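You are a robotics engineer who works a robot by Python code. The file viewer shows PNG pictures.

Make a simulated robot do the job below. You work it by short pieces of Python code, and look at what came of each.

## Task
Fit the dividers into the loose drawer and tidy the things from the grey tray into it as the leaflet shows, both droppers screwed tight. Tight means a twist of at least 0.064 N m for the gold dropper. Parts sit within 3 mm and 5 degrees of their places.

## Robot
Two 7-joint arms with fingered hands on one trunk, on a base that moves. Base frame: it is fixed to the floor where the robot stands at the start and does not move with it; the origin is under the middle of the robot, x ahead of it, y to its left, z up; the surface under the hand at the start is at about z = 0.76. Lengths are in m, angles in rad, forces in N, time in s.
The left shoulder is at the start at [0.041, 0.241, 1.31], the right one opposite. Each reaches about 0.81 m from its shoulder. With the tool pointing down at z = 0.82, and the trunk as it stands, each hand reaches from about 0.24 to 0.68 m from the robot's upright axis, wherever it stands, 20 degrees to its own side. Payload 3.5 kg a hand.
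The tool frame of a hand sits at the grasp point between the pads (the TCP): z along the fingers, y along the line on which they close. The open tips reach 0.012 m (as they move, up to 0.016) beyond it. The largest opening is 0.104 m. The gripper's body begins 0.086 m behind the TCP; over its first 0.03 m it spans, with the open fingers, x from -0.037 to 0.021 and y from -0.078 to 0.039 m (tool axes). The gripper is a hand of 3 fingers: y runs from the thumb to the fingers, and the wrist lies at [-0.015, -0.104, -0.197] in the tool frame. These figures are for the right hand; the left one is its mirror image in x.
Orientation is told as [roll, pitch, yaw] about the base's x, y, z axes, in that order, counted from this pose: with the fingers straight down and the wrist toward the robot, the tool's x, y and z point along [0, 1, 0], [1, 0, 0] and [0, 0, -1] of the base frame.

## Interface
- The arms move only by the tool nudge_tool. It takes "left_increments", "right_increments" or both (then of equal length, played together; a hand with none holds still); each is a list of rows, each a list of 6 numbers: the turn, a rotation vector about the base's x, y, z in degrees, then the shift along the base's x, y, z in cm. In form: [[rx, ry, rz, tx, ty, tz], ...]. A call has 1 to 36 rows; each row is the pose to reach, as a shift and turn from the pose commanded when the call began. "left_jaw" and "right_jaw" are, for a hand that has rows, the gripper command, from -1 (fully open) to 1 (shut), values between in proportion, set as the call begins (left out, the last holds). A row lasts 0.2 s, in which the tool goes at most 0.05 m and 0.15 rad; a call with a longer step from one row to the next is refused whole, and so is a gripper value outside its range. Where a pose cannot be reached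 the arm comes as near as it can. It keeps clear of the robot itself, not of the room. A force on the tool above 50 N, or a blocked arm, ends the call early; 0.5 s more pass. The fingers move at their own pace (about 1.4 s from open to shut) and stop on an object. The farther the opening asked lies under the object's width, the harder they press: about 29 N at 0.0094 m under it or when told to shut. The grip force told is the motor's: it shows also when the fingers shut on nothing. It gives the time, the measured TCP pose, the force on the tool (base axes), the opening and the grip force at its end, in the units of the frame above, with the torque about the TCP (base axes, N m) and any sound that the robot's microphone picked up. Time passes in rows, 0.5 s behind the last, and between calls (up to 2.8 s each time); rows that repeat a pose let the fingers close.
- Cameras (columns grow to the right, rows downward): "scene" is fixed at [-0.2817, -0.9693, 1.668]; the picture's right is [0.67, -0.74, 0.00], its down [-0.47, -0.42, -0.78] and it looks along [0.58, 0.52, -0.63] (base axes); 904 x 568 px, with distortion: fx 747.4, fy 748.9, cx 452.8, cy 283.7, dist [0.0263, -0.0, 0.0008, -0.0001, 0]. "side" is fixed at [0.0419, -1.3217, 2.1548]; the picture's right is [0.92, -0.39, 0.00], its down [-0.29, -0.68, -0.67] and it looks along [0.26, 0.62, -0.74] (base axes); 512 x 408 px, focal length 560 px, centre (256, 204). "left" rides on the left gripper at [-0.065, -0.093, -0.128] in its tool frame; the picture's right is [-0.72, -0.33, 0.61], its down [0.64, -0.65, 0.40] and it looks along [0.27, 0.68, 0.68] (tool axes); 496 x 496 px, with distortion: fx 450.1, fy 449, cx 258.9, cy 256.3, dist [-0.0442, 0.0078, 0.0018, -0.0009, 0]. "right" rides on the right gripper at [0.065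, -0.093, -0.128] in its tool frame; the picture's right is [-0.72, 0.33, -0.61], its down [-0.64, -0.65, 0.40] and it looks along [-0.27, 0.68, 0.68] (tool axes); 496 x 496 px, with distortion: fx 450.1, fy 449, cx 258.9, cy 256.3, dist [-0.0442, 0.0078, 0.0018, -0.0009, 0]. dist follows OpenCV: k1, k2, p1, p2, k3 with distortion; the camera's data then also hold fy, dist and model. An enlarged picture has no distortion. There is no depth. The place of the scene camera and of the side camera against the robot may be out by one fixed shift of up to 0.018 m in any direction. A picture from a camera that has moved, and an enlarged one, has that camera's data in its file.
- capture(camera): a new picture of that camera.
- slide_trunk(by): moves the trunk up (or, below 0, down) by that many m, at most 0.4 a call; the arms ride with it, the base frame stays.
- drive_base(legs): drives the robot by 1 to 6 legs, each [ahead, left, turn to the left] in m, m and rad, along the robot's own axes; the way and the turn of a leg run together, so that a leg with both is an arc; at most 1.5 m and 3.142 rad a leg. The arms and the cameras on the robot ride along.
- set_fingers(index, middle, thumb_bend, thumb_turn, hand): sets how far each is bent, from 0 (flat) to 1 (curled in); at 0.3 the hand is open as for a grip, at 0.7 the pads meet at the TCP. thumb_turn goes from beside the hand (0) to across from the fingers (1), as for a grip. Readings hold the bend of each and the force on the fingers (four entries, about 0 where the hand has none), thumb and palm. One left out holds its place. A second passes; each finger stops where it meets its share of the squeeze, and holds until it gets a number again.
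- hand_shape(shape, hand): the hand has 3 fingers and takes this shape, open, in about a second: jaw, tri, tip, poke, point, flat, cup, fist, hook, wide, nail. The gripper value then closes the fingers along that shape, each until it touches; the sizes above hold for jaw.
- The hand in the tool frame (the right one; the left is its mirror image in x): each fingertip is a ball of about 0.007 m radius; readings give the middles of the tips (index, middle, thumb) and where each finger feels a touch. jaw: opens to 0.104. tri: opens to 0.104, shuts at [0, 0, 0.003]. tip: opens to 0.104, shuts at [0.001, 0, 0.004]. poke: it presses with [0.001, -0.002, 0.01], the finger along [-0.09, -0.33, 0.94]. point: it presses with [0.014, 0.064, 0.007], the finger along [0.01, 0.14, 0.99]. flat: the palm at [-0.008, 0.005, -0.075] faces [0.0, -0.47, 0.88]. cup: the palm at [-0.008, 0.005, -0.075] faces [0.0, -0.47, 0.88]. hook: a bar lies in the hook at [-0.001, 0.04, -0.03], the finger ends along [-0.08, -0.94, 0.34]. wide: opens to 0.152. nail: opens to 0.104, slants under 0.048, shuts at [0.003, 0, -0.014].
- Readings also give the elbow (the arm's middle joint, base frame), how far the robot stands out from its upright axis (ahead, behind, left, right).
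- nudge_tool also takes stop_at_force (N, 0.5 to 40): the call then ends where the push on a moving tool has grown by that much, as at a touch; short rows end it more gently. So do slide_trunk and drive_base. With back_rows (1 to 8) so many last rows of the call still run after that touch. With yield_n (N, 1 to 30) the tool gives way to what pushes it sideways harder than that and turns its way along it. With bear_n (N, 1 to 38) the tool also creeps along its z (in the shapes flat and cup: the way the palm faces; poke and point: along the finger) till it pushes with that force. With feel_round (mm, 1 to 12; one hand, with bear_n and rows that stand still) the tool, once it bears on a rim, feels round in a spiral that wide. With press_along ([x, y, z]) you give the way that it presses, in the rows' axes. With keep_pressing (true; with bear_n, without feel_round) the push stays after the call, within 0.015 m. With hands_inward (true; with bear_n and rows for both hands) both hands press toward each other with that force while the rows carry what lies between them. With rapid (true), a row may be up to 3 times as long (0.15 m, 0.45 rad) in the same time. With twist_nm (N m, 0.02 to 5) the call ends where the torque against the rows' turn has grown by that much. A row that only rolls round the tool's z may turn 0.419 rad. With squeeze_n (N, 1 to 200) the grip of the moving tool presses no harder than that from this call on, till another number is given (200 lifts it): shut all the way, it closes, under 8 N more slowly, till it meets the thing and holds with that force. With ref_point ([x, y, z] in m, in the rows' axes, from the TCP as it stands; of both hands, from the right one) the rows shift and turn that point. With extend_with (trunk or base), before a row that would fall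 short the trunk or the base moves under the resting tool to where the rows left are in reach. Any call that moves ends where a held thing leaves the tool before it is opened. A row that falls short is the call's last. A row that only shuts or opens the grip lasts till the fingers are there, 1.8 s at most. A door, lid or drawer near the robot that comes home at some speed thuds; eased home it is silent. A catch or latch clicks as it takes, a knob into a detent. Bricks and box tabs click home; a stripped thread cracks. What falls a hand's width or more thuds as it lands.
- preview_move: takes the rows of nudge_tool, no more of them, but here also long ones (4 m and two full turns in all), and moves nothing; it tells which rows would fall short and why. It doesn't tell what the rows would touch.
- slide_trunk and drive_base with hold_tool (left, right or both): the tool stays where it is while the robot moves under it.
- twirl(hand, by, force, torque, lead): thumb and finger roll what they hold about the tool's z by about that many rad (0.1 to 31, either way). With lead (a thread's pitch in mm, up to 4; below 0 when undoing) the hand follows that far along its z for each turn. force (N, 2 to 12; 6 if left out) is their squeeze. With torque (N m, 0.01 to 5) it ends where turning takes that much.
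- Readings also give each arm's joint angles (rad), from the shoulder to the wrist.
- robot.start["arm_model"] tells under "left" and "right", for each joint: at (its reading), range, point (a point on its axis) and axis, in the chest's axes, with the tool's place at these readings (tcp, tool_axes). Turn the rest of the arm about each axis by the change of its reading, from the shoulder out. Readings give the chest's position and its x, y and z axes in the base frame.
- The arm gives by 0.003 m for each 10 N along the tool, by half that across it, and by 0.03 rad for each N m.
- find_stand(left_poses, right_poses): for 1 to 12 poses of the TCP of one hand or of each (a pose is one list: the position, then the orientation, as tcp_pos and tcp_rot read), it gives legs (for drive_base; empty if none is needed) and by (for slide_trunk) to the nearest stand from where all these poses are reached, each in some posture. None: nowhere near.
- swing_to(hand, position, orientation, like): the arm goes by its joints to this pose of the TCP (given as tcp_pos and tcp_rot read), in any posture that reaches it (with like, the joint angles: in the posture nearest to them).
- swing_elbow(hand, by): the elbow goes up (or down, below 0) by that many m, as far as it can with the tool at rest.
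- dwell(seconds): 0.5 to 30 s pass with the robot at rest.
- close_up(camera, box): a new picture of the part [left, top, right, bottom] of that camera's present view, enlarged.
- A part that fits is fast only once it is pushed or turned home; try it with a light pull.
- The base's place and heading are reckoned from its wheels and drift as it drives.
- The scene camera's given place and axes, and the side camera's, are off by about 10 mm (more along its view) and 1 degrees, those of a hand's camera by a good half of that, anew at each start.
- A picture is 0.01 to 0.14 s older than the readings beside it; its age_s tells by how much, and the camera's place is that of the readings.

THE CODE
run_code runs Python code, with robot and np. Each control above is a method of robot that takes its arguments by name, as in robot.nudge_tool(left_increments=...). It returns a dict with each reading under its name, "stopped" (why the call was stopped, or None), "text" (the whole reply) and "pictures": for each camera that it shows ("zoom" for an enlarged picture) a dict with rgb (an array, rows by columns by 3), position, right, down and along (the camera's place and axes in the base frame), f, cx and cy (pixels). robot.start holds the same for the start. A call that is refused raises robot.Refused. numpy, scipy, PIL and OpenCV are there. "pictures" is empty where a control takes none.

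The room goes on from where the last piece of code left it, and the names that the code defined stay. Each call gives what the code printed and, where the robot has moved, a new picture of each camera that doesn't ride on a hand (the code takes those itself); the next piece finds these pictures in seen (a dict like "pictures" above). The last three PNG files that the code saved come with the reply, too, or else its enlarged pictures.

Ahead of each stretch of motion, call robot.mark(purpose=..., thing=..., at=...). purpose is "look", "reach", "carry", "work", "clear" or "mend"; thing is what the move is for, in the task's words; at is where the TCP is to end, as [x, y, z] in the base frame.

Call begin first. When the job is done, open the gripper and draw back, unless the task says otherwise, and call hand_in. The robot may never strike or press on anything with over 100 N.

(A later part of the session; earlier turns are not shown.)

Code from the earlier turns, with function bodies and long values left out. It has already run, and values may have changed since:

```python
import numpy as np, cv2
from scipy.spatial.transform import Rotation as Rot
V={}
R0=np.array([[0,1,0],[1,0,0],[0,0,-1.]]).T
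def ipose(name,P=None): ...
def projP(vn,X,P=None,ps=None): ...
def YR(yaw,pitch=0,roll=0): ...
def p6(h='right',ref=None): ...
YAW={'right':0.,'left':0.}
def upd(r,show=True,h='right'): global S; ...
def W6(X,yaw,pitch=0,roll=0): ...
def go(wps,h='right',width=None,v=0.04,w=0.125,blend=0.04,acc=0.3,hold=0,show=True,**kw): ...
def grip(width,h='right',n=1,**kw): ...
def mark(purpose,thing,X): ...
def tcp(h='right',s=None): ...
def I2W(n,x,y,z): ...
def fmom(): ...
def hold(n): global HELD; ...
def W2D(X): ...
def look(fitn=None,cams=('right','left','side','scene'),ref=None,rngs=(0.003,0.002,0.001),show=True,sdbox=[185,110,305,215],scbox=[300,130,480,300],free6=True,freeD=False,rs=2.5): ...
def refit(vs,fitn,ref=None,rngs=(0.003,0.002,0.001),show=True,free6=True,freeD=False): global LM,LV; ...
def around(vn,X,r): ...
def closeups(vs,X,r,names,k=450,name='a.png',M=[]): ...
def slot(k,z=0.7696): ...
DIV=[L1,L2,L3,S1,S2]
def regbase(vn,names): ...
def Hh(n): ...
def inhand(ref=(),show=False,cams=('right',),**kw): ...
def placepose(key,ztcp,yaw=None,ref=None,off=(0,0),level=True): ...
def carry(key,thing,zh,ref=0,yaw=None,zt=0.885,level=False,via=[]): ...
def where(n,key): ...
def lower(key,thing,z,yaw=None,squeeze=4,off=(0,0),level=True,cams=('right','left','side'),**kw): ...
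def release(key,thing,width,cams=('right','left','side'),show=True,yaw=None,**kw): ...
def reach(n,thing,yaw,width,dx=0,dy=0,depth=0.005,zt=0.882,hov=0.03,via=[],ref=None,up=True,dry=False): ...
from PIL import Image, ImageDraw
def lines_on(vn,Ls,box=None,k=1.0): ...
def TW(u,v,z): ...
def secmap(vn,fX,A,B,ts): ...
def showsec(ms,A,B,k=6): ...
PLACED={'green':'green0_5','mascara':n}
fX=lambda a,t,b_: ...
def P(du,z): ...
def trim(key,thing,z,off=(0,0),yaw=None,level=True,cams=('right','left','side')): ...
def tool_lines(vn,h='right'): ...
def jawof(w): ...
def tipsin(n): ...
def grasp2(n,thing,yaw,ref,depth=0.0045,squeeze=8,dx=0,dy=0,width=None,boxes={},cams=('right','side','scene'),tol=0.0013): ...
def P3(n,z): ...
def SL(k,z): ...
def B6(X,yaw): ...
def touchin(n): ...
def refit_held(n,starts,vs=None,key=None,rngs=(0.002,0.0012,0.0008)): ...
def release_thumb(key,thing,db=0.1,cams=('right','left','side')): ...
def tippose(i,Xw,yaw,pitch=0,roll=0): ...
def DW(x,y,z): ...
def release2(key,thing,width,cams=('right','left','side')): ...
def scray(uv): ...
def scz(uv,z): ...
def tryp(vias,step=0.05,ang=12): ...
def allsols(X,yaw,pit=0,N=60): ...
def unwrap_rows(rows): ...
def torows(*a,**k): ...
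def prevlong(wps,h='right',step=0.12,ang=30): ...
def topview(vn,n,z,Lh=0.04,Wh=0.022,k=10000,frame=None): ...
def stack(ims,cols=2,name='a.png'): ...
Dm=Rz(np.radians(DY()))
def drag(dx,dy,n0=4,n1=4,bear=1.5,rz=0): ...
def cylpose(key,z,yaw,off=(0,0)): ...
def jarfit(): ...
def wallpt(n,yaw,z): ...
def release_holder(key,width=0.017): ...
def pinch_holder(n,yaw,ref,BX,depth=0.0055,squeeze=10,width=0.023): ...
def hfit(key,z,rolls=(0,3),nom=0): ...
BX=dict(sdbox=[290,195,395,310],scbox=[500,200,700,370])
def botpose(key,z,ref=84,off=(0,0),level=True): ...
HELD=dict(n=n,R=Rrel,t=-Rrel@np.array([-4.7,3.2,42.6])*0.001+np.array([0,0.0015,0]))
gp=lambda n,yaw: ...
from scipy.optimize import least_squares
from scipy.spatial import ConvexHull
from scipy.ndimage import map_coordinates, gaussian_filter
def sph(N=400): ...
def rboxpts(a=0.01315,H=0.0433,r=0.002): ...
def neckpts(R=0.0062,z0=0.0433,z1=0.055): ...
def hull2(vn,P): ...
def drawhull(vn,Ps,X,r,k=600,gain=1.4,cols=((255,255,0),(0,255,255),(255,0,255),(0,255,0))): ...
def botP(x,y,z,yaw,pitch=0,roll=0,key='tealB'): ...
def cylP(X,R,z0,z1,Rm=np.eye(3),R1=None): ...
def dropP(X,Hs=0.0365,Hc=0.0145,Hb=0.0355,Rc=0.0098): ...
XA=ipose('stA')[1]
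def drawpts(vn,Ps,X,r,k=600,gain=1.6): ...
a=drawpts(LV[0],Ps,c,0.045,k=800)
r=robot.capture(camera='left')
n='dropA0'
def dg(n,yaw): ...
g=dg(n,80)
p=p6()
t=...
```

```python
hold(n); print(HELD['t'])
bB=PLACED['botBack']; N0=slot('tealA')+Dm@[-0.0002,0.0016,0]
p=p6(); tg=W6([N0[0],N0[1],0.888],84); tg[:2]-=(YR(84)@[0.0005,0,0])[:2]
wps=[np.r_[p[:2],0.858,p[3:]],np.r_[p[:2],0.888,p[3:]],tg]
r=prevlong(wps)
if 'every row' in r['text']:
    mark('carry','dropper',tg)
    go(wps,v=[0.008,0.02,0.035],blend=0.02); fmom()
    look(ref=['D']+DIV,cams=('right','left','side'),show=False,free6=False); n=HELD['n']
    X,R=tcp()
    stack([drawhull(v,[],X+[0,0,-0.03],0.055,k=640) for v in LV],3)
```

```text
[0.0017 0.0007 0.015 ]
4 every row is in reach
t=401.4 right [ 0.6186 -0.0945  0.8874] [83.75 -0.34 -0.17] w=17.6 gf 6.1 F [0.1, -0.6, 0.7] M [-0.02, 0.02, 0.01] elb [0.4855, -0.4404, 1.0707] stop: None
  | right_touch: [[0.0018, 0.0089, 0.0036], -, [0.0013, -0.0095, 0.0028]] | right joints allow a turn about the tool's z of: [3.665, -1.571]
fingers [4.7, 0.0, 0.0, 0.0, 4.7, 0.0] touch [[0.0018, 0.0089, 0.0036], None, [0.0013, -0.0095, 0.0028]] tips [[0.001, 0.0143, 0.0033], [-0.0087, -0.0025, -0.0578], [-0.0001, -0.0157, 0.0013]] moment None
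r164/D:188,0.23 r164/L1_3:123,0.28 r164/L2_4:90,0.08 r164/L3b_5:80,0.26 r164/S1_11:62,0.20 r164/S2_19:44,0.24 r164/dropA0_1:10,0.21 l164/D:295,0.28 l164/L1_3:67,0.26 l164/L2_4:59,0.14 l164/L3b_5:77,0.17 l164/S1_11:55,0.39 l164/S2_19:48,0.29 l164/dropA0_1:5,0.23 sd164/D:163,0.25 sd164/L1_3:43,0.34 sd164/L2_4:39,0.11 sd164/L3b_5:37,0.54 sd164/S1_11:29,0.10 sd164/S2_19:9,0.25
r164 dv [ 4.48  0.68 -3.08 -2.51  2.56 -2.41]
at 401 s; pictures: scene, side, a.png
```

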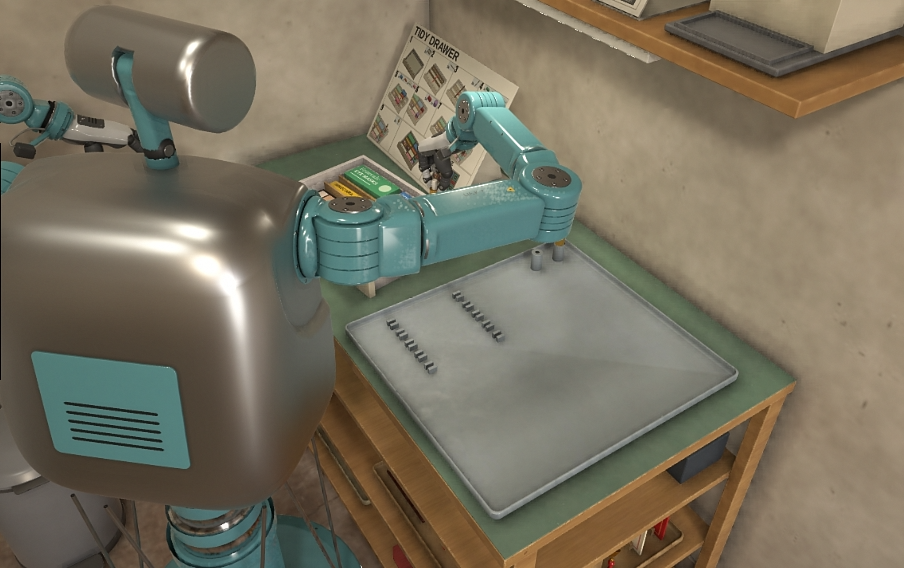

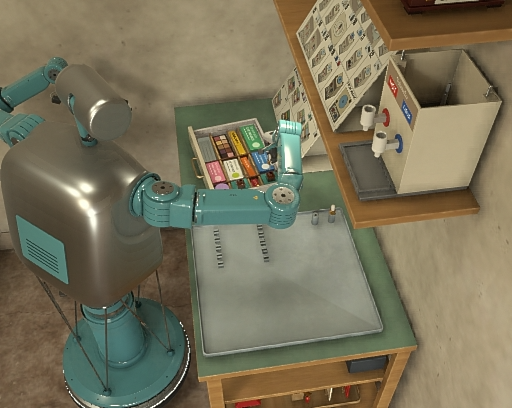

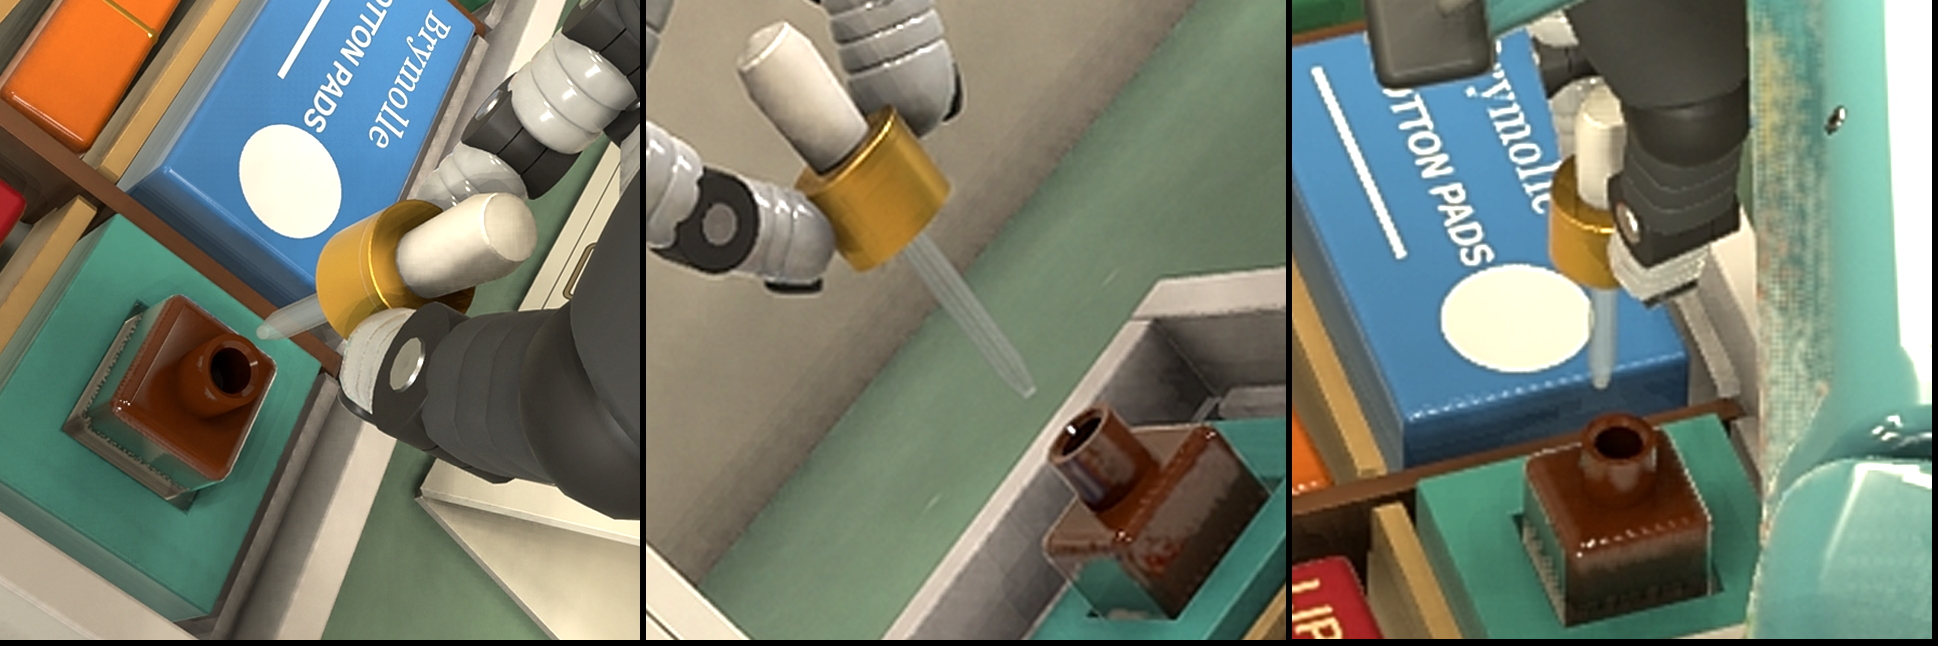

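```python
def panel2uv(vn,X,r,k,xy):
    b=around(vn,X,r); s=k/(b[2]-b[0]); return (np.array(xy,float)-np.array([-b[0]*s+0.5*s-0.5,-b[1]*s+0.5*s-0.5]))/s
def tri3(vs,C,r,k,xys,X0=None):
    obs=[(v,panel2uv(v,C,r,k,xy)) for v,xy in zip(vs,xys) if xy is not None]
    def f(P): 
        out=[]
        for v,uv in obs:
            b=around(v,C,r); out+=list((projP(v,P[None])[0]-uv)*2*r*1000/(b[2]-b[0]))
        return out
    s=least_squares(f,np.array(C if X0 is None else X0),x_scale=0.001,diff_step=1e-5); return s.x,np.round(s.fun,2)
C=X+[0,0,-0.03]
T,e=tri3(LV,C,0.055,640,[(261,331),(383,393),(309,385)]); print('tip',np.round((W2D(T)-W2D(slot('tealA')))*1000,1),e)
Nk,e=tri3(LV,C,0.055,640,[(232,369),(434,436),(327,438)]); print('neck',np.round((W2D(Nk)-W2D(slot('tealA')))*1000,1),e)
Bt,e=tri3(LV,C,0.055,640,[(510,226),(119,44),None]); print('bulb',np.round((W2D(Bt)-W2D(slot('tealA')))*1000,1),e)
print('len',np.linalg.norm(Bt-T),'axis',np.degrees(Dm.T@(Bt-T)/np.linalg.norm(Bt-T)))
def dropH(T,B,Lp=None):
    a=(B-T)/np.linalg.norm(B-T); Rm=Rot.align_vectors([a],[[0,0,1]])[0].as_matrix(); L=np.linalg.norm(B-T); z0=L-0.0348
    return [np.r_[cylP(T,0.0012,0,0.005,Rm,0.0024),cylP(T,0.0024,0.005,z0,Rm)],cylP(T,0.0098,z0,z0+0.0141,Rm),np.r_[cylP(T,0.0056,z0+0.0141,L-0.004,Rm),cylP(T,0.0048,L-0.001,L,Rm)]]
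cols=((255,0,0),(0,0,255),(255,0,255),(0,255,255),(255,255,0))
stack([drawhull(v,dropH(T,Bt)+[cylP(Nk,0.0062,-0.0117,0),cylP(Nk,0.0038,-0.00001,0)],(T+Bt)/2+[0,0,-0.008],0.045,k=640,gain=1.2,cols=cols) for v in LV]+[drawhull(v,dropH(T,Bt)+[cylP(Nk,0.0062,-0.0117,0),cylP(Nk,0.0038,-0.00001,0)],(T+Nk)/2,0.016,k=640,gain=1.5,cols=cols) for v in LV],3)
```

```text
tip [-2.5  5.  70.3] [ 0.56  0.24  0.38  0.04 -0.4  -0.09]
neck [ 0.1  2.5 58.3] [ 0.51  0.02 -0.1  -0.05 -0.36  0.48]
bulb [ -3.4   1.1 138.2] [ 0.12 -0.05  0.14  0.01]
len 0.06796937879649124 axis [-0.6941 -3.2986 57.1965]
at 401 s; pictures: a.png
```

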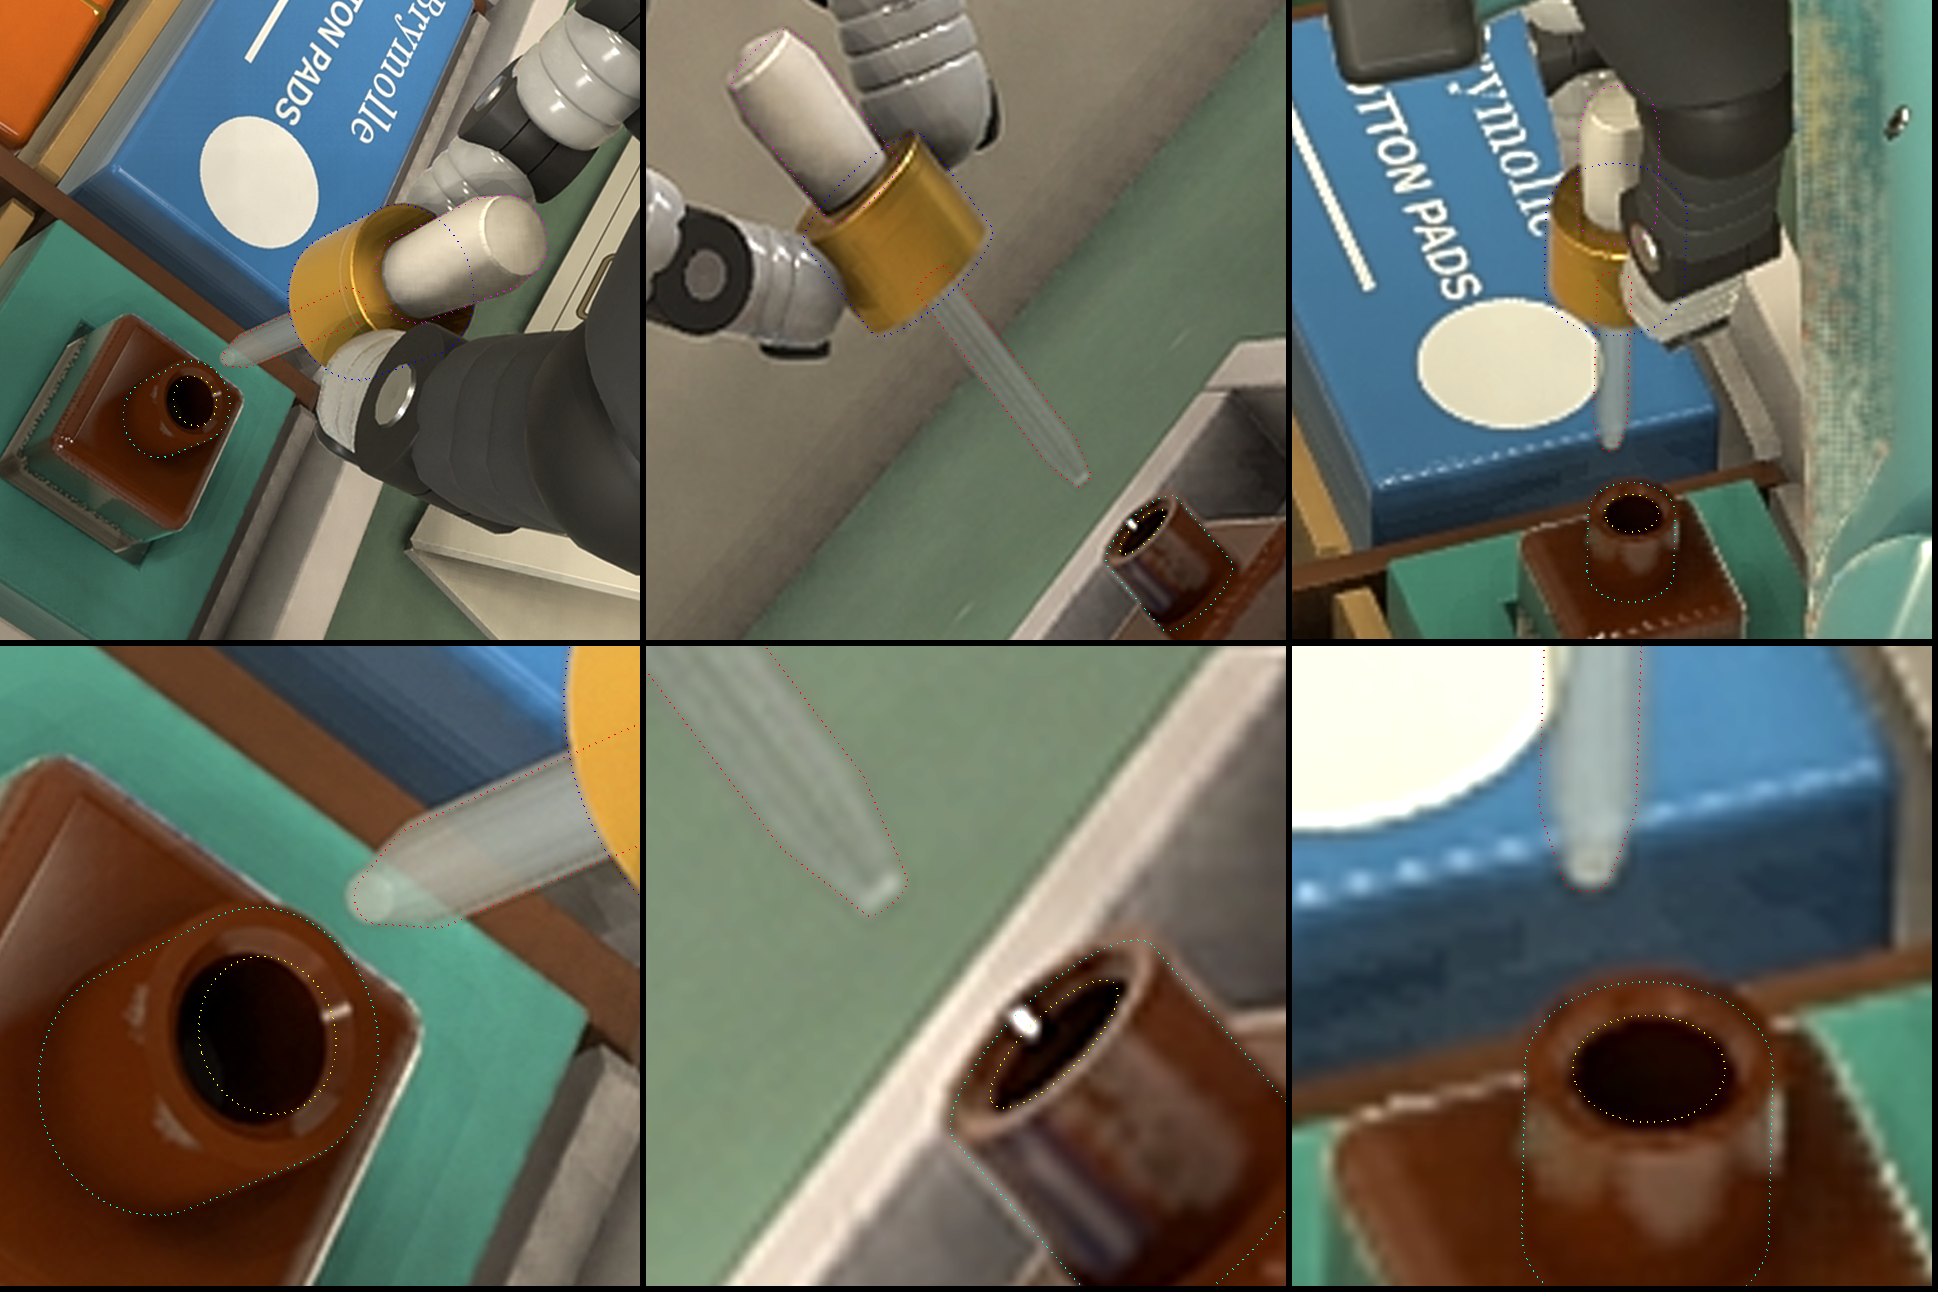

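```python
def droppose(T,B,Tg,f=1.0):
    X,R=tcp(); a=(B-T)/np.linalg.norm(B-T); Q=Rot.from_rotvec(f*Rot.align_vectors([[0,0,1]],[a])[0].as_rotvec()).as_matrix()
    R2=Q@R; X2=Tg+Q@(X-T); r,p,y=np.degrees(Rot.from_matrix(R2@R0.T).as_euler('xyz')); y=YAW['right']+(y-YAW['right']+180)%360-180
    return W6(X2,y,p,r)
w1=droppose(T,Bt,Nk+[0,0,0.004]); w2=droppose(T,Bt,Nk+[0,0,-0.010]); print(p6(),w1,w2)
mark('carry','dropper',w2)
go([w1,w2],v=[0.004,0.004],w=0.03,blend=0.001,stop_at_force=2); fmom()
look([],ref=['D']+DIV,cams=('right','left','side'),show=False,free6=False)
C=Nk+[0,0,0.025]; T=Nk+[0,0,-0.010]; Bt=T+[0,0,0.068]
NH=lambda Nk:[cylP(Nk,0.0062,-0.0117,0),cylP(Nk,0.0038,-0.00001,0)]
stack([drawhull(v,dropH(T,Bt)+NH(Nk),C,0.042,k=640,gain=1.2,cols=cols) for v in LV]+[drawhull(v,dropH(T,Bt)+NH(Nk),Nk+[0,0,0.004],0.016,k=640,gain=1.5,cols=cols) for v in LV],3)
```

```text
[ 0.616  -0.092   0.885  83.5751 -0.5947 -0.1047] [ 0.6193 -0.0922  0.8769 83.5875  2.71    0.5697] [ 0.6193 -0.0922  0.8629 83.5875  2.71    0.5697]
t=403.1 right [ 0.6211 -0.096   0.8659] [84.27  3.09  0.57] w=17.6 gf 6.0 F [0.9, -0.1, 0.2] M [0.02, 0.01, -0.02] elb [0.4878, -0.4281, 1.0664] stop: None
  | right_touch: [[0.0011, 0.0084, 0.0029], -, [0.0009, -0.0084, 0.0028]] | right joints allow a turn about the tool's z of: [3.316, -1.222]
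fingers [4.8, 0.0, 0.0, 0.0, 4.8, 0.0] touch [[0.0011, 0.0084, 0.0029], None, [0.0009, -0.0084, 0.0028]] tips [[0.001, 0.0143, 0.0033], [-0.0087, -0.0025, -0.0578], [-0.0001, -0.0157, 0.0013]] moment None
r165/D:143,0.23 r165/L1_3:125,0.23 r165/L2_4:92,0.10 r165/L3b_5:68,0.20 r165/S1_11:57,0.24 r165/S2_19:42,0.20 l165/D:294,0.28 l165/L1_3:66,0.25 l165/L2_4:56,0.13 l165/L3b_5:77,0.16 l165/S1_11:55,0.38 l165/S2_19:47,0.29 sd165/D:164,0.24 sd165/L1_3:41,0.32 sd165/L2_4:39,0.11 sd165/L3b_5:37,0.53 sd165/S1_11:29,0.10 sd165/S2_19:7,0.29
r165 dv [ 4.34 -1.41 -3.07 -2.17  2.06 -1.21]
at 403 s; pictures: scene, side, a.png
```

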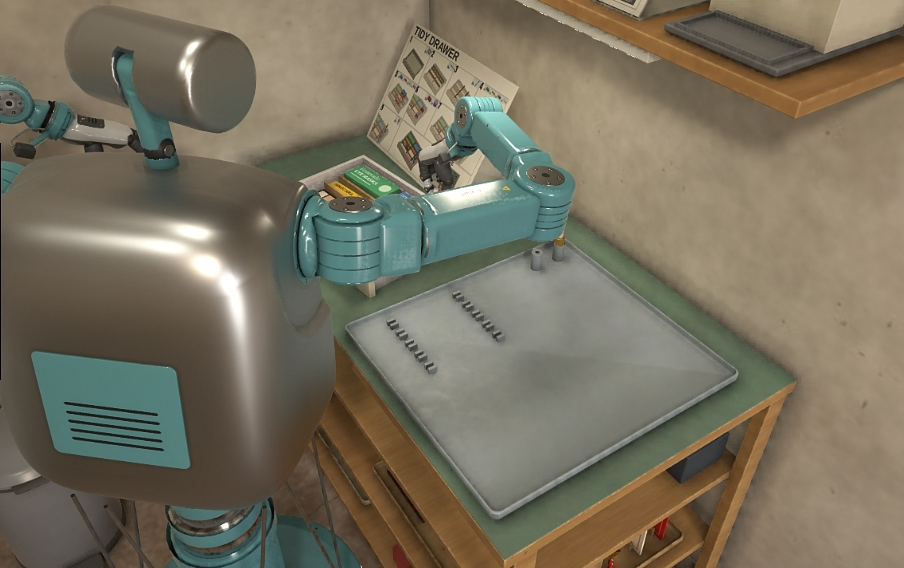

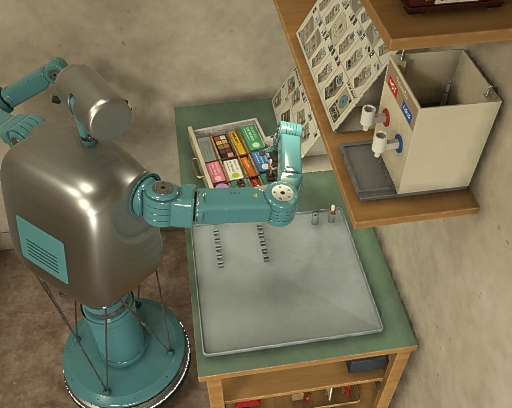

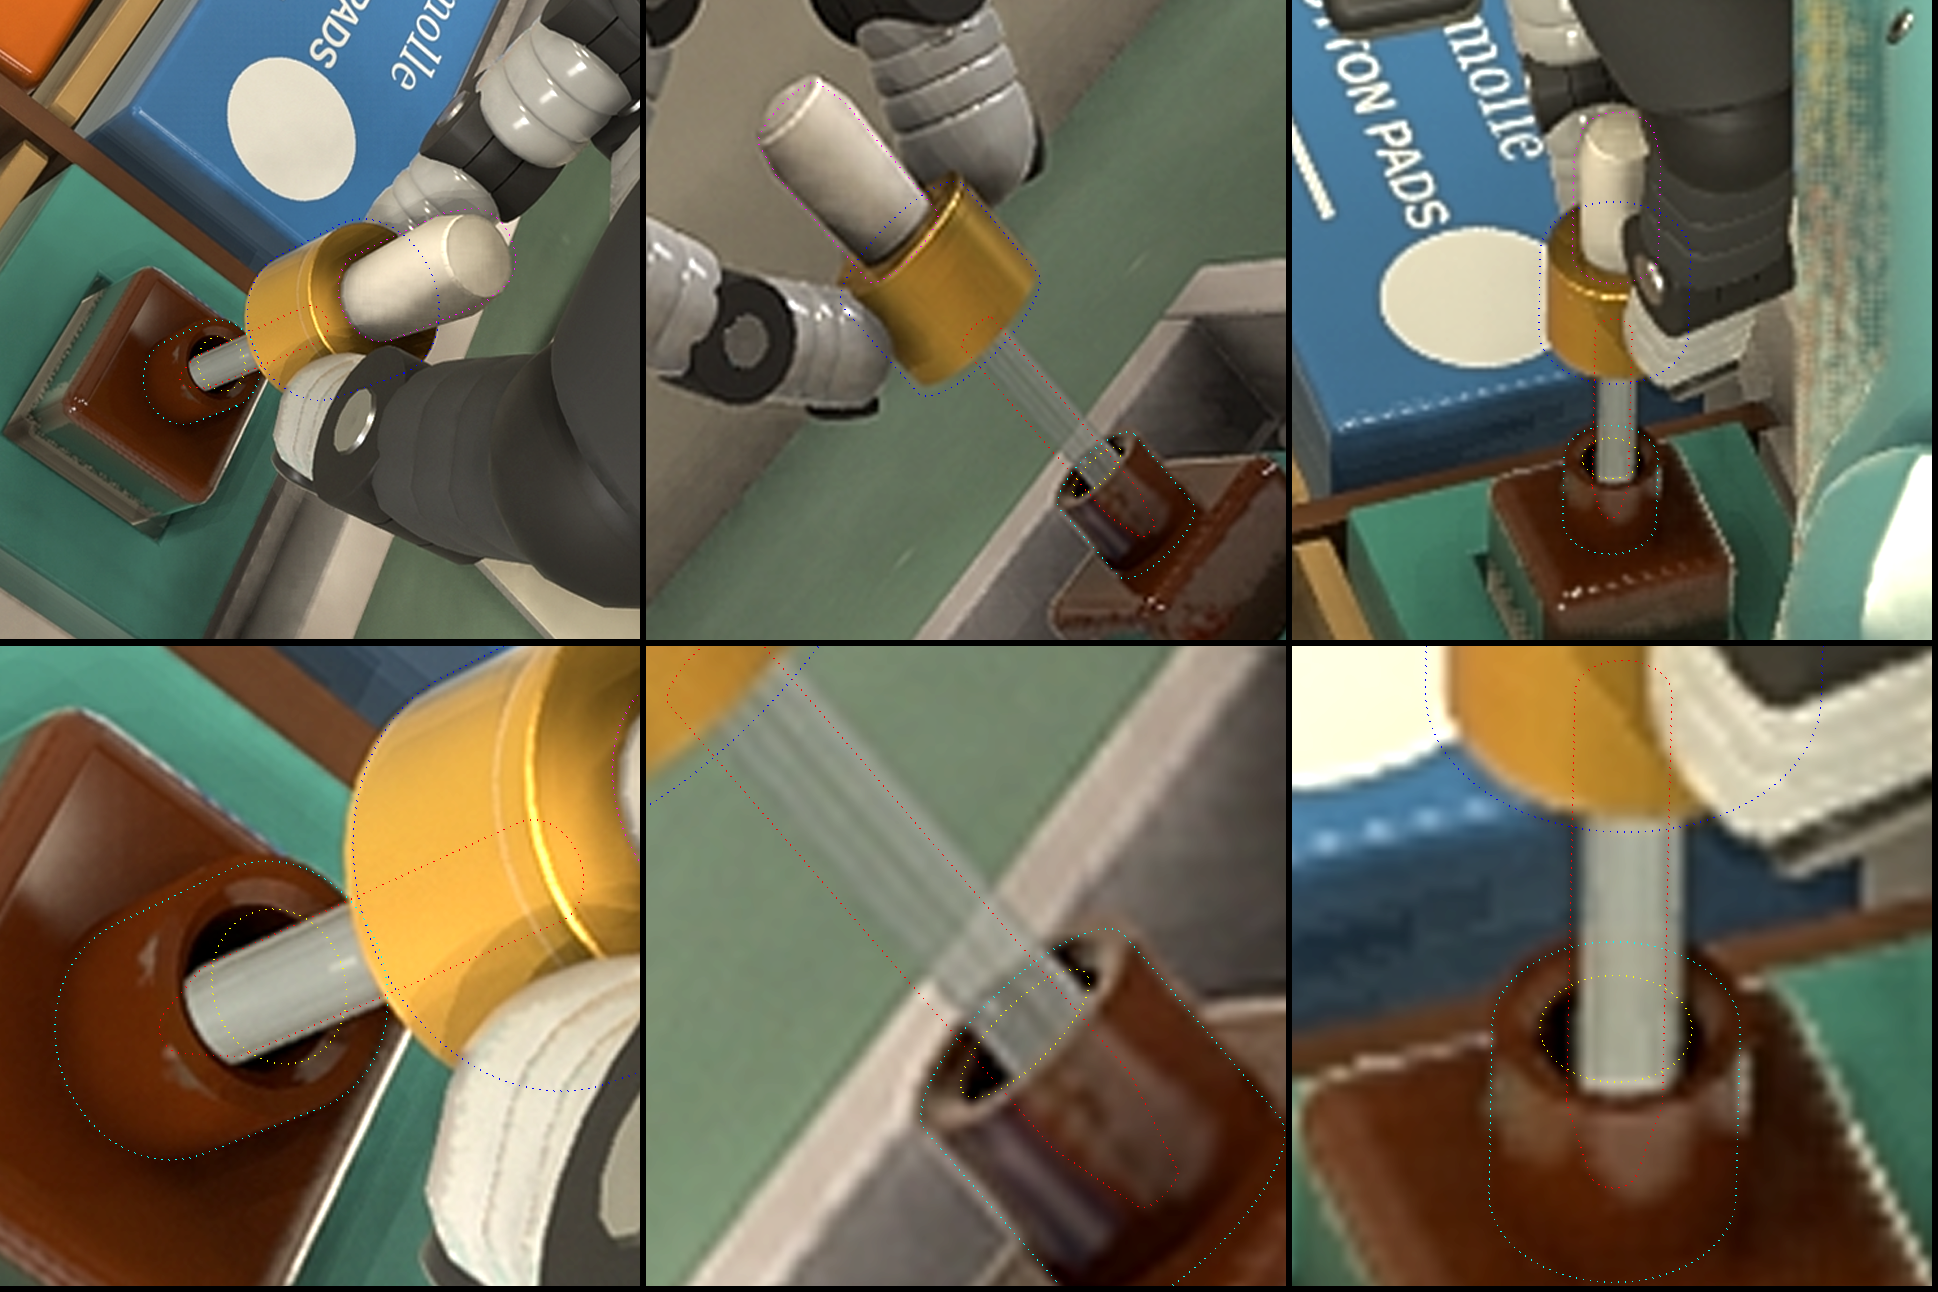

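```python
p=p6(); d=Dm@np.array([-0.5,0.2,0])*0.001
w1=p+np.r_[d+[0,0,-0.021],0,0,0]; w2=w1+[0,0,-0.014,0,0,0]
mark('carry','dropper',w2)
go([w1,w2],v=[0.005,0.002],blend=0.001,stop_at_force=2); fmom()
look([],ref=['D']+DIV,cams=('right','left','side'),show=False,free6=False)
dz=p6()[2]-p[2]; print('went',dz*1000, 'collar bottom over neck top',23.9+dz*1000)
T=Nk+[0,0,-0.0093+dz]; Bt=T+[0,0,0.068]; C=Nk+[0,0,0.004]
stack([drawhull(v,dropH(T,Bt)[1:]+NH(Nk)[:1],C,0.032,k=640,gain=1.3,cols=cols) for v in LV],3)
```

```text
t=406.0 right [ 0.6207 -0.0969  0.8364] [84.15  3.09  0.46] w=17.7 gf 5.4 F [0.8, -0.9, 1.7] M [-0.04, 0.0, -0.01] elb [0.4834, -0.4279, 1.0526] stop: stopped in row 12 (right hand): the force on the tool changed by as much as was asked; the commanded pose now lies on the row's line, as far along as the tool got
  | right_touch: [[0.0007, 0.0087, 0.0037], -, [0.0008, -0.01, 0.0026]] | right joints allow a turn about the tool's z of: [3.316, -1.222] | stopped in row 12 (right hand): the force on the tool changed by as much as was asked; the commanded pose now lies on the row's line, as far along as the tool got
fingers [5.2, 0.0, 0.1, 0.1, 5.1, 0.0] touch [[0.0007, 0.0087, 0.0037], None, [0.0008, -0.01, 0.0026]] tips [[0.0005, 0.0134, 0.0033], [-0.0087, -0.0025, -0.0578], [-0.0001, -0.0157, 0.0013]] moment None
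r166/D:127,0.21 r166/L1_3:123,0.23 r166/L2_4:93,0.10 r166/L3b_5:43,0.18 r166/S1_11:48,0.21 r166/S2_19:39,0.20 l166/D:282,0.27 l166/L1_3:67,0.25 l166/L2_4:58,0.12 l166/L3b_5:78,0.18 l166/S1_11:55,0.41 l166/S2_19:47,0.29 sd166/D:171,0.24 sd166/L1_3:42,0.35 sd166/L2_4:41,0.12 sd166/L3b_5:37,0.54 sd166/S1_11:31,0.10 sd166/S2_19:13,0.24
r166 dv [ 3.92 -2.37 -5.17 -2.01  1.43 -1.32]
went -29.60882099225348 collar bottom over neck top -5.708820992253482
at 406 s; pictures: scene, side, a.png
```

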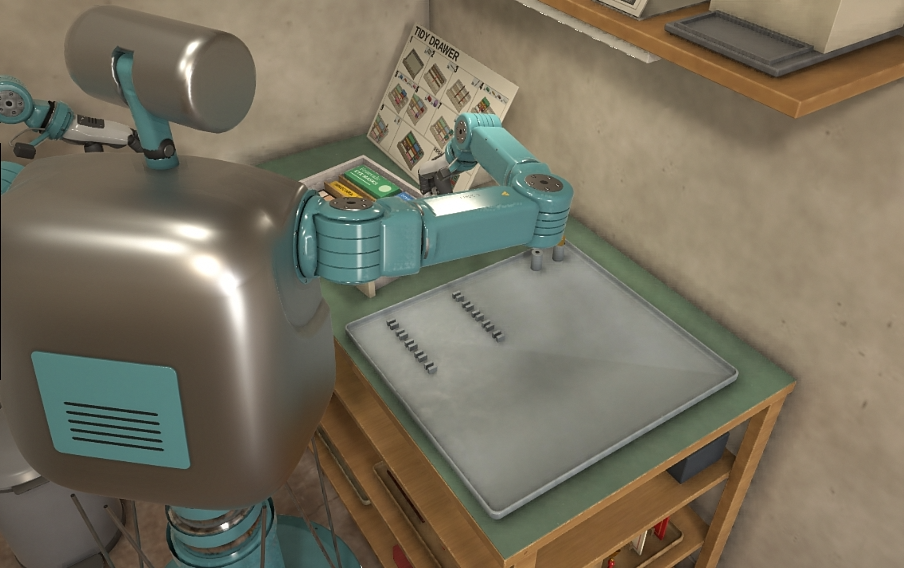

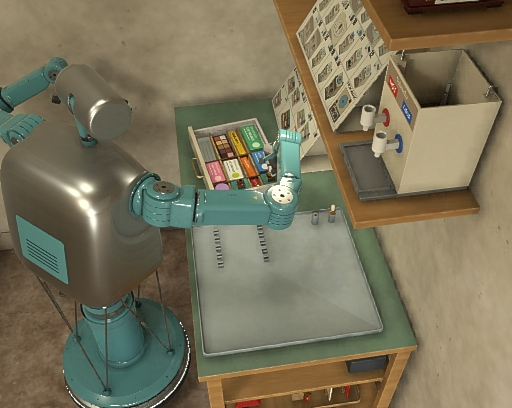

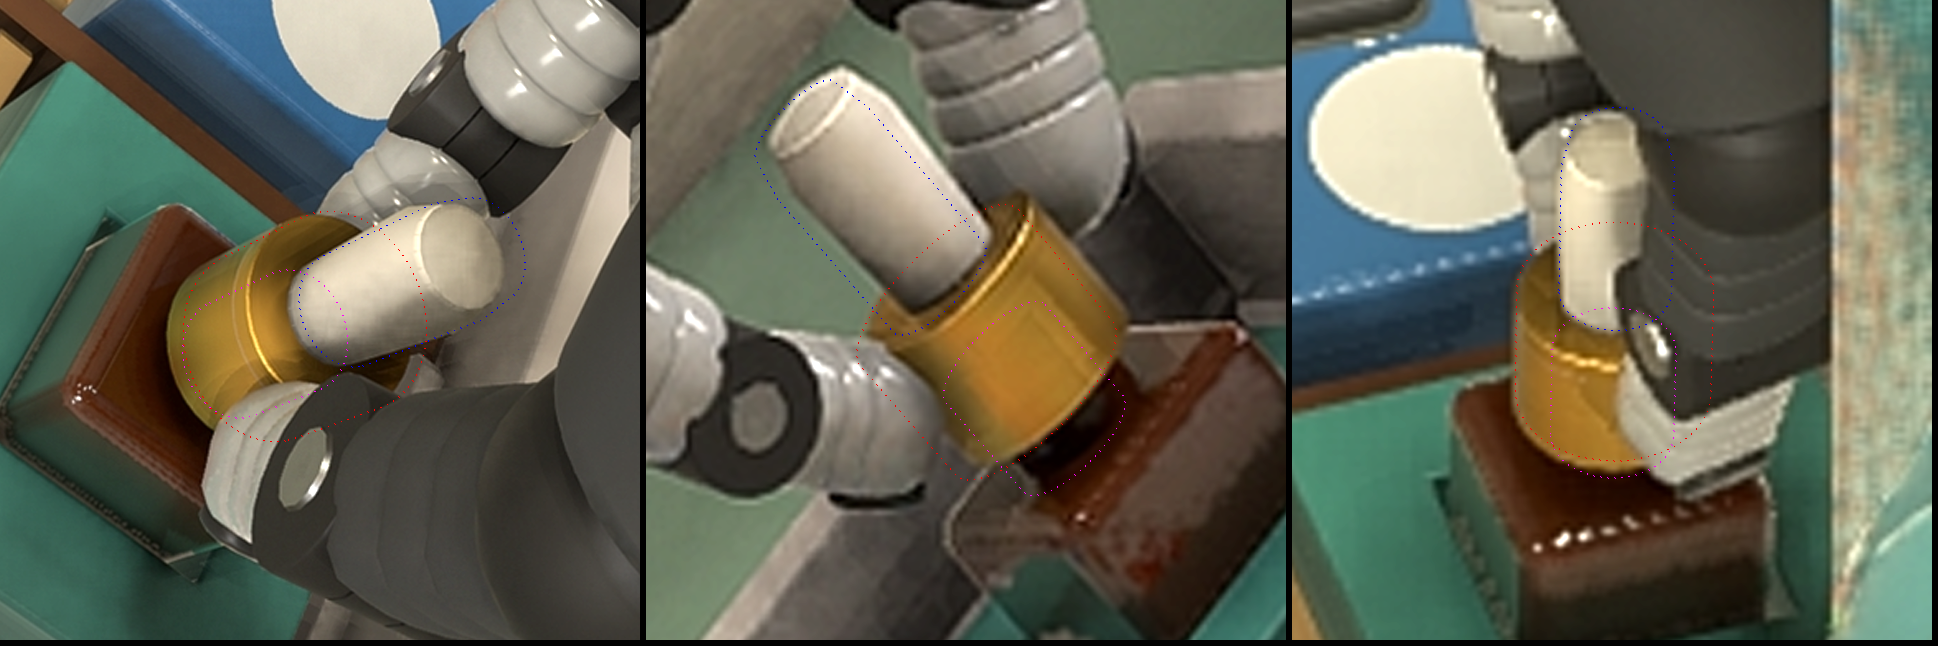

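```python
p=p6(); mark('work','dropper',p[:3]+[0,0,-0.003])
r=robot.twirl(hand='right',by=6.3,force=6,torque=0.05,lead=3); upd(r); print('\n'.join(l for l in r['text'].split('\n') if not l.startswith('left')))
look([],ref=['D']+DIV,cams=('right','left','side'),show=False,free6=False)
stack([drawhull(v,dropH(T,Bt)[1:]+NH(Nk)[:1],C,0.04,k=640,gain=1.3,cols=cols) for v in LV],3)
```

```text
t=426.5 right [ 0.6211 -0.0965  0.8319] [84.15  3.09  0.46] w=25.6 gf 0.0 F [-0.4, 0.2, 0.5] M [0.03, -0.01, 0.01] elb [0.4855, -0.4275, 1.0562] stop: None
  | fingers rolled: 6.318 | strokes: 10
t: 426.5
right_tcp_pos: [0.6208, -0.0922, 0.8319]
right_tcp_rot: [0.008, 0.054, 1.47]
right_wrist_force: [-0.4, 0.2, 0.5]
right_moment: [0.03, -0.01, 0.01]
right_grip_width: 0.0256
right_grasp_force: 0.0
right_shape: tip
right_bend: [0.63, 0.95, 0.62, 1.0]
right_finger forces: [0.0, 0.0, 0.0, 0.1, 0.1, 0.1]
right_fingertips: [[0.0053, 0.0167, 0.0032], [-0.0091, -0.0028, -0.0496], [-0.005, -0.0183, 0.0026]]
right_joint angles: [1.491, 0.949, -1.36, 1.518, 1.63, -0.977, -0.405]
right_elbow: [0.4855, -0.4275, 1.0562]
trunk travel left (down, up): [-0.203, 0.551]
robot x, y, heading: [-0.0141, -0.1941, 0.585]
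stands out: [0.633, 0.24, 0.605, 0.537]
chest position: [0.0513, -0.1503, 1.1086]
chest axes: [[0.8156, 0.5359, -0.2182], [-0.5492, 0.8357, 0.0], [0.1824, 0.1198, 0.9759]]
fingers rolled: 6.318
strokes: 10
r167/D:132,0.19 r167/L1_3:126,0.19 r167/L2_4:91,0.15 r167/L3b_5:40,0.19 r167/S1_11:46,0.16 r167/S2_19:39,0.28 l167/D:278,0.27 l167/L1_3:67,0.08 l167/L2_4:58,0.18 l167/L3b_5:77,0.15 l167/S1_11:55,0.40 l167/S2_19:47,0.28 sd167/D:172,0.24 sd167/L1_3:41,0.33 sd167/L2_4:41,0.12 sd167/L3b_5:37,0.53 sd167/S1_11:31,0.10 sd167/S2_19:13,0.28
r167 dv [ 1.24 -2.26 -3.26 -1.64  0.76 -0.74]
at 426 s; pictures: scene, side, a.png
```

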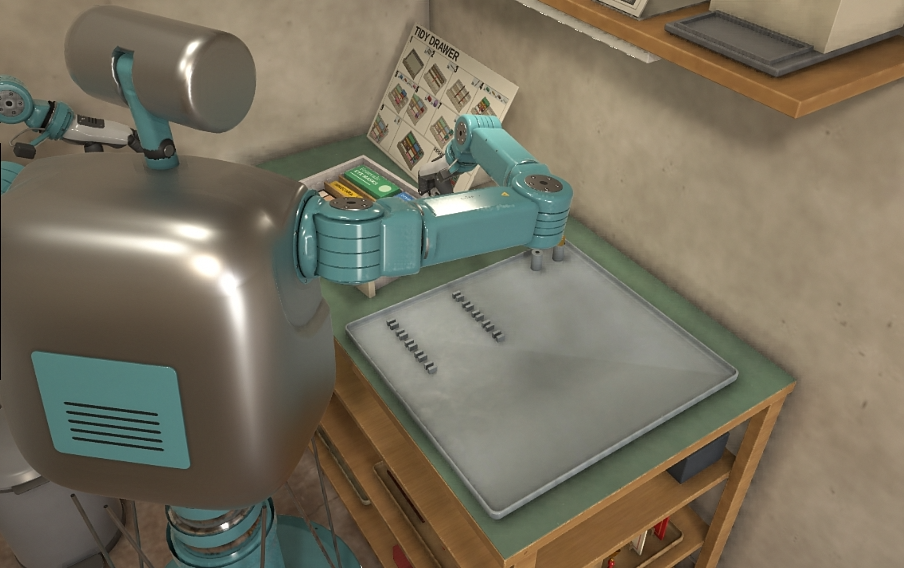

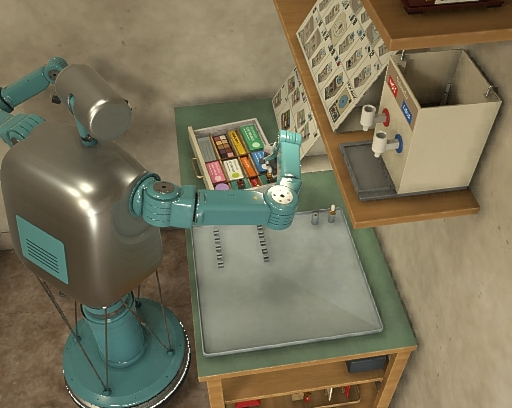

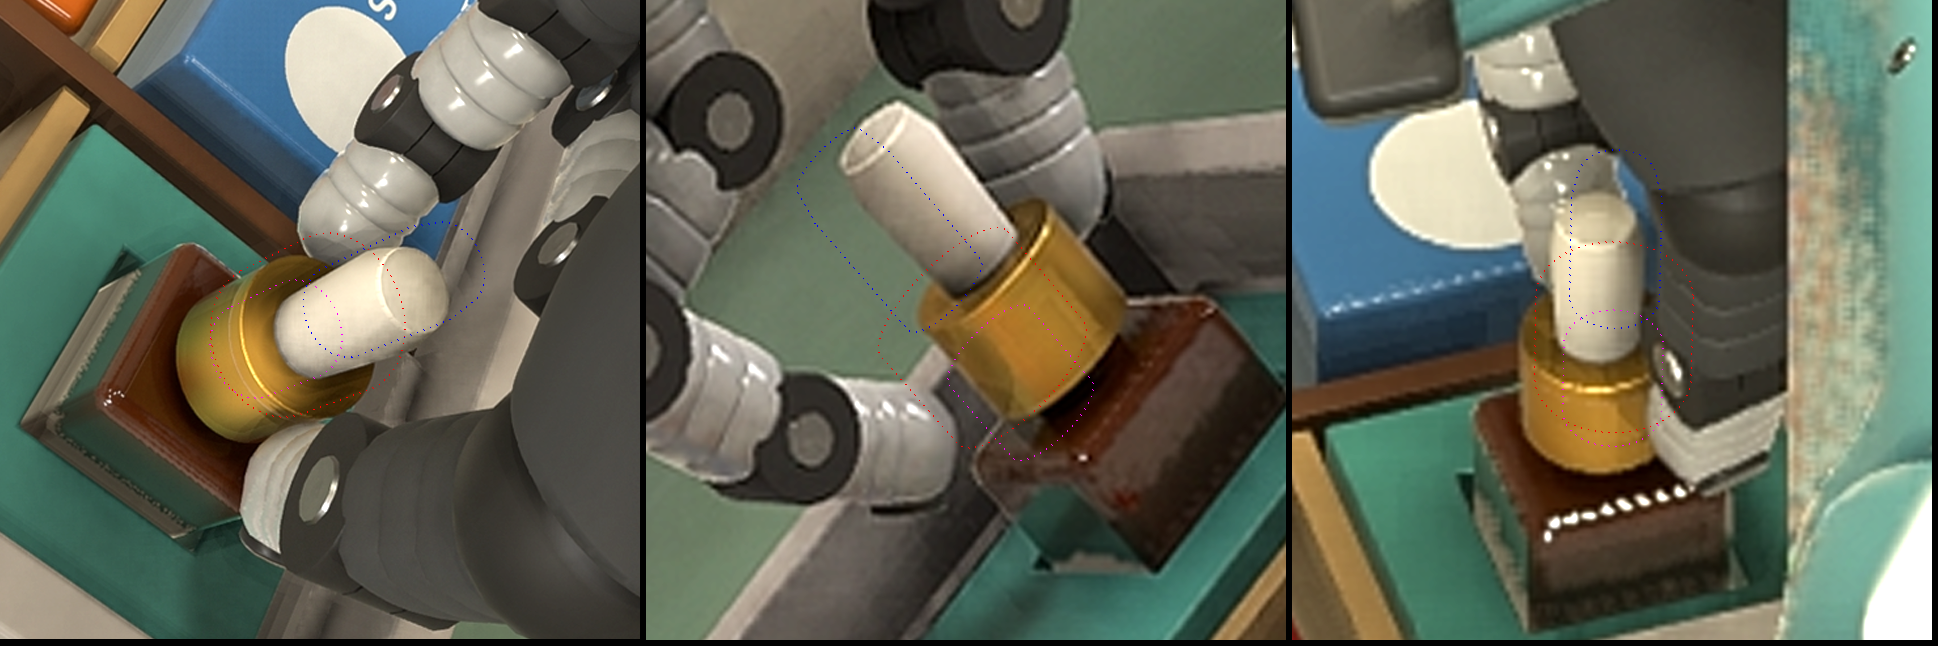

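```python
rel=lambda P,key='tealA': np.round((W2D(P)-W2D(slot(key)))*1000,1)
B2,e=tri3(LV,C,0.04,640,[(417,283),(227,137),(310,218)]); print('bulb',rel(B2),e,'before',rel(Bt))
# fit the dropper's outline (position and lean) on the strong edges
def edgefit(vs,Pfun,x0,sig,rng=0.0012,mask=None,it=3,minc=6,step=4):
    x=np.array(x0,float)
    for k in range(it):
        obs=[]
        for v in vs:
            rgb=V[v]['rgb'].astype(float); 
            if 'g' not in V[v]: V[v]['g']=gaussian_filter(rgb,(1.0,1.0,0))
            G=V[v]['g']; Ps=Pfun(x); c=np.vstack(Ps).mean(0); b=around(v,c,0.01); ppm=(b[2]-b[0])/20.0
            hs=[hull2(v,P) for P in Ps]
            for j,P in enumerate(Ps):
                uv=projP(v,P); H=ConvexHull(uv); iv=np.r_[H.vertices,H.vertices[0]]; h=uv[iv]; L=np.r_[0,np.cumsum(np.hypot(*np.diff(h,axis=0).T))]
                for t in np.arange(0,L[-1],max(2,ppm*0.8)):
                    i=min(np.searchsorted(L,t,side='right')-1,len(h)-2); f=(t-L[i])/(L[i+1]-L[i]+1e-9); q=h[i]*(1-f)+h[i+1]*f; d=(h[i+1]-h[i])/(L[i+1]-L[i]+1e-9); nn=np.array([d[1],-d[0]])
                    if any(jj!=j and cv2.pointPolygonTest(hs[jj].astype(np.float32),(float(q[0]),float(q[1])),True)>-1 for jj in range(len(Ps))): continue
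                    if mask is not None and mask(v,j,q,P[iv[i]]*(1-f)+P[iv[i+1]]*f): continue
                    R_=rng*1000*ppm*(1 if k==0 else 0.6); s=np.arange(-R_,R_+0.01,0.25); pts=q+s[:,None]*nn
                    col=np.stack([map_coordinates(G[...,c_],[pts[:,1],pts[:,0]],order=1) for c_ in range(3)],1); g=np.linalg.norm(np.gradient(col,0.25,axis=0),axis=1); m=g.argmax()
                    if g[m]<minc/ max(1,ppm/6) or m<2 or m>len(s)-3: continue
                    obs.append((v,j,iv[i],iv[i+1],f,pts[m],nn,ppm))
        def fn(y):
            Ps=Pfun(y); U={(v,j):projP(v,P) for v in vs for j,P in enumerate(Ps)}
            return np.r_[[((U[v,j][a]*(1-f)+U[v,j][b]*f-q)@nn)/ppm/0.2 for v,j,a,b,f,q,nn,ppm in obs],(y-x0)/sig]
        s=least_squares(fn,x,loss='cauchy',f_scale=1.0,diff_step=None,x_scale=np.array(sig),jac='3-point'); x=s.x
    r=s.fun[:len(obs)]; print('pts',{v:int(sum((o[0]==v)and abs(q)<1.5 for o,q in zip(obs,r))) for v in vs},'of',len(obs),'x',np.round(x,2))
    return x
def capP(x,key='tealA'):
    R=Dm@Rot.from_euler('xy',np.radians([x[3],x[4]])).as_matrix(); t=slot(key)+Dm@np.array(x[:3])*0.001
    return [cylP(t,0.00965,0,0.0141,R),np.r_[cylP(t,0.0055,0.0141,0.0308,R),cylP(t,0.0047,0.034,0.0348,R)]]
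b=rel(B2); x=edgefit(LV,capP,[b[0],b[1]+1,b[2]-34.8,1,0],[3,3,3,5,5],rng=0.0015)
x0=edgefit(['r166','l166','sd166'],capP,[-0.5,1.3,52.5,0,0],[3,3,3,5,5],rng=0.0015)
stack([drawhull(v,capP(x),C,0.03,k=640,gain=1.3,cols=cols) for v in LV]+[drawhull(v,capP(x0),C,0.03,k=640,gain=1.3,cols=cols) for v in ['r166','l166','sd166']],3)
```

```text
bulb [-2.8 -2.1 86.1] [-0.64 -0.04  0.01 -0.04  0.45 -0.57] before [ 0.1  2.5 87.4]
pts {'r167': 84, 'l167': 74, 'sd167': 12} of 239 x [-2.11 -2.64 51.49 -0.29 -0.38]
pts {'r166': 48, 'l166': 68, 'sd166': 25} of 226 x [-1.29  1.08 52.78  0.08  0.95]
at 426 s; pictures: a.png
```

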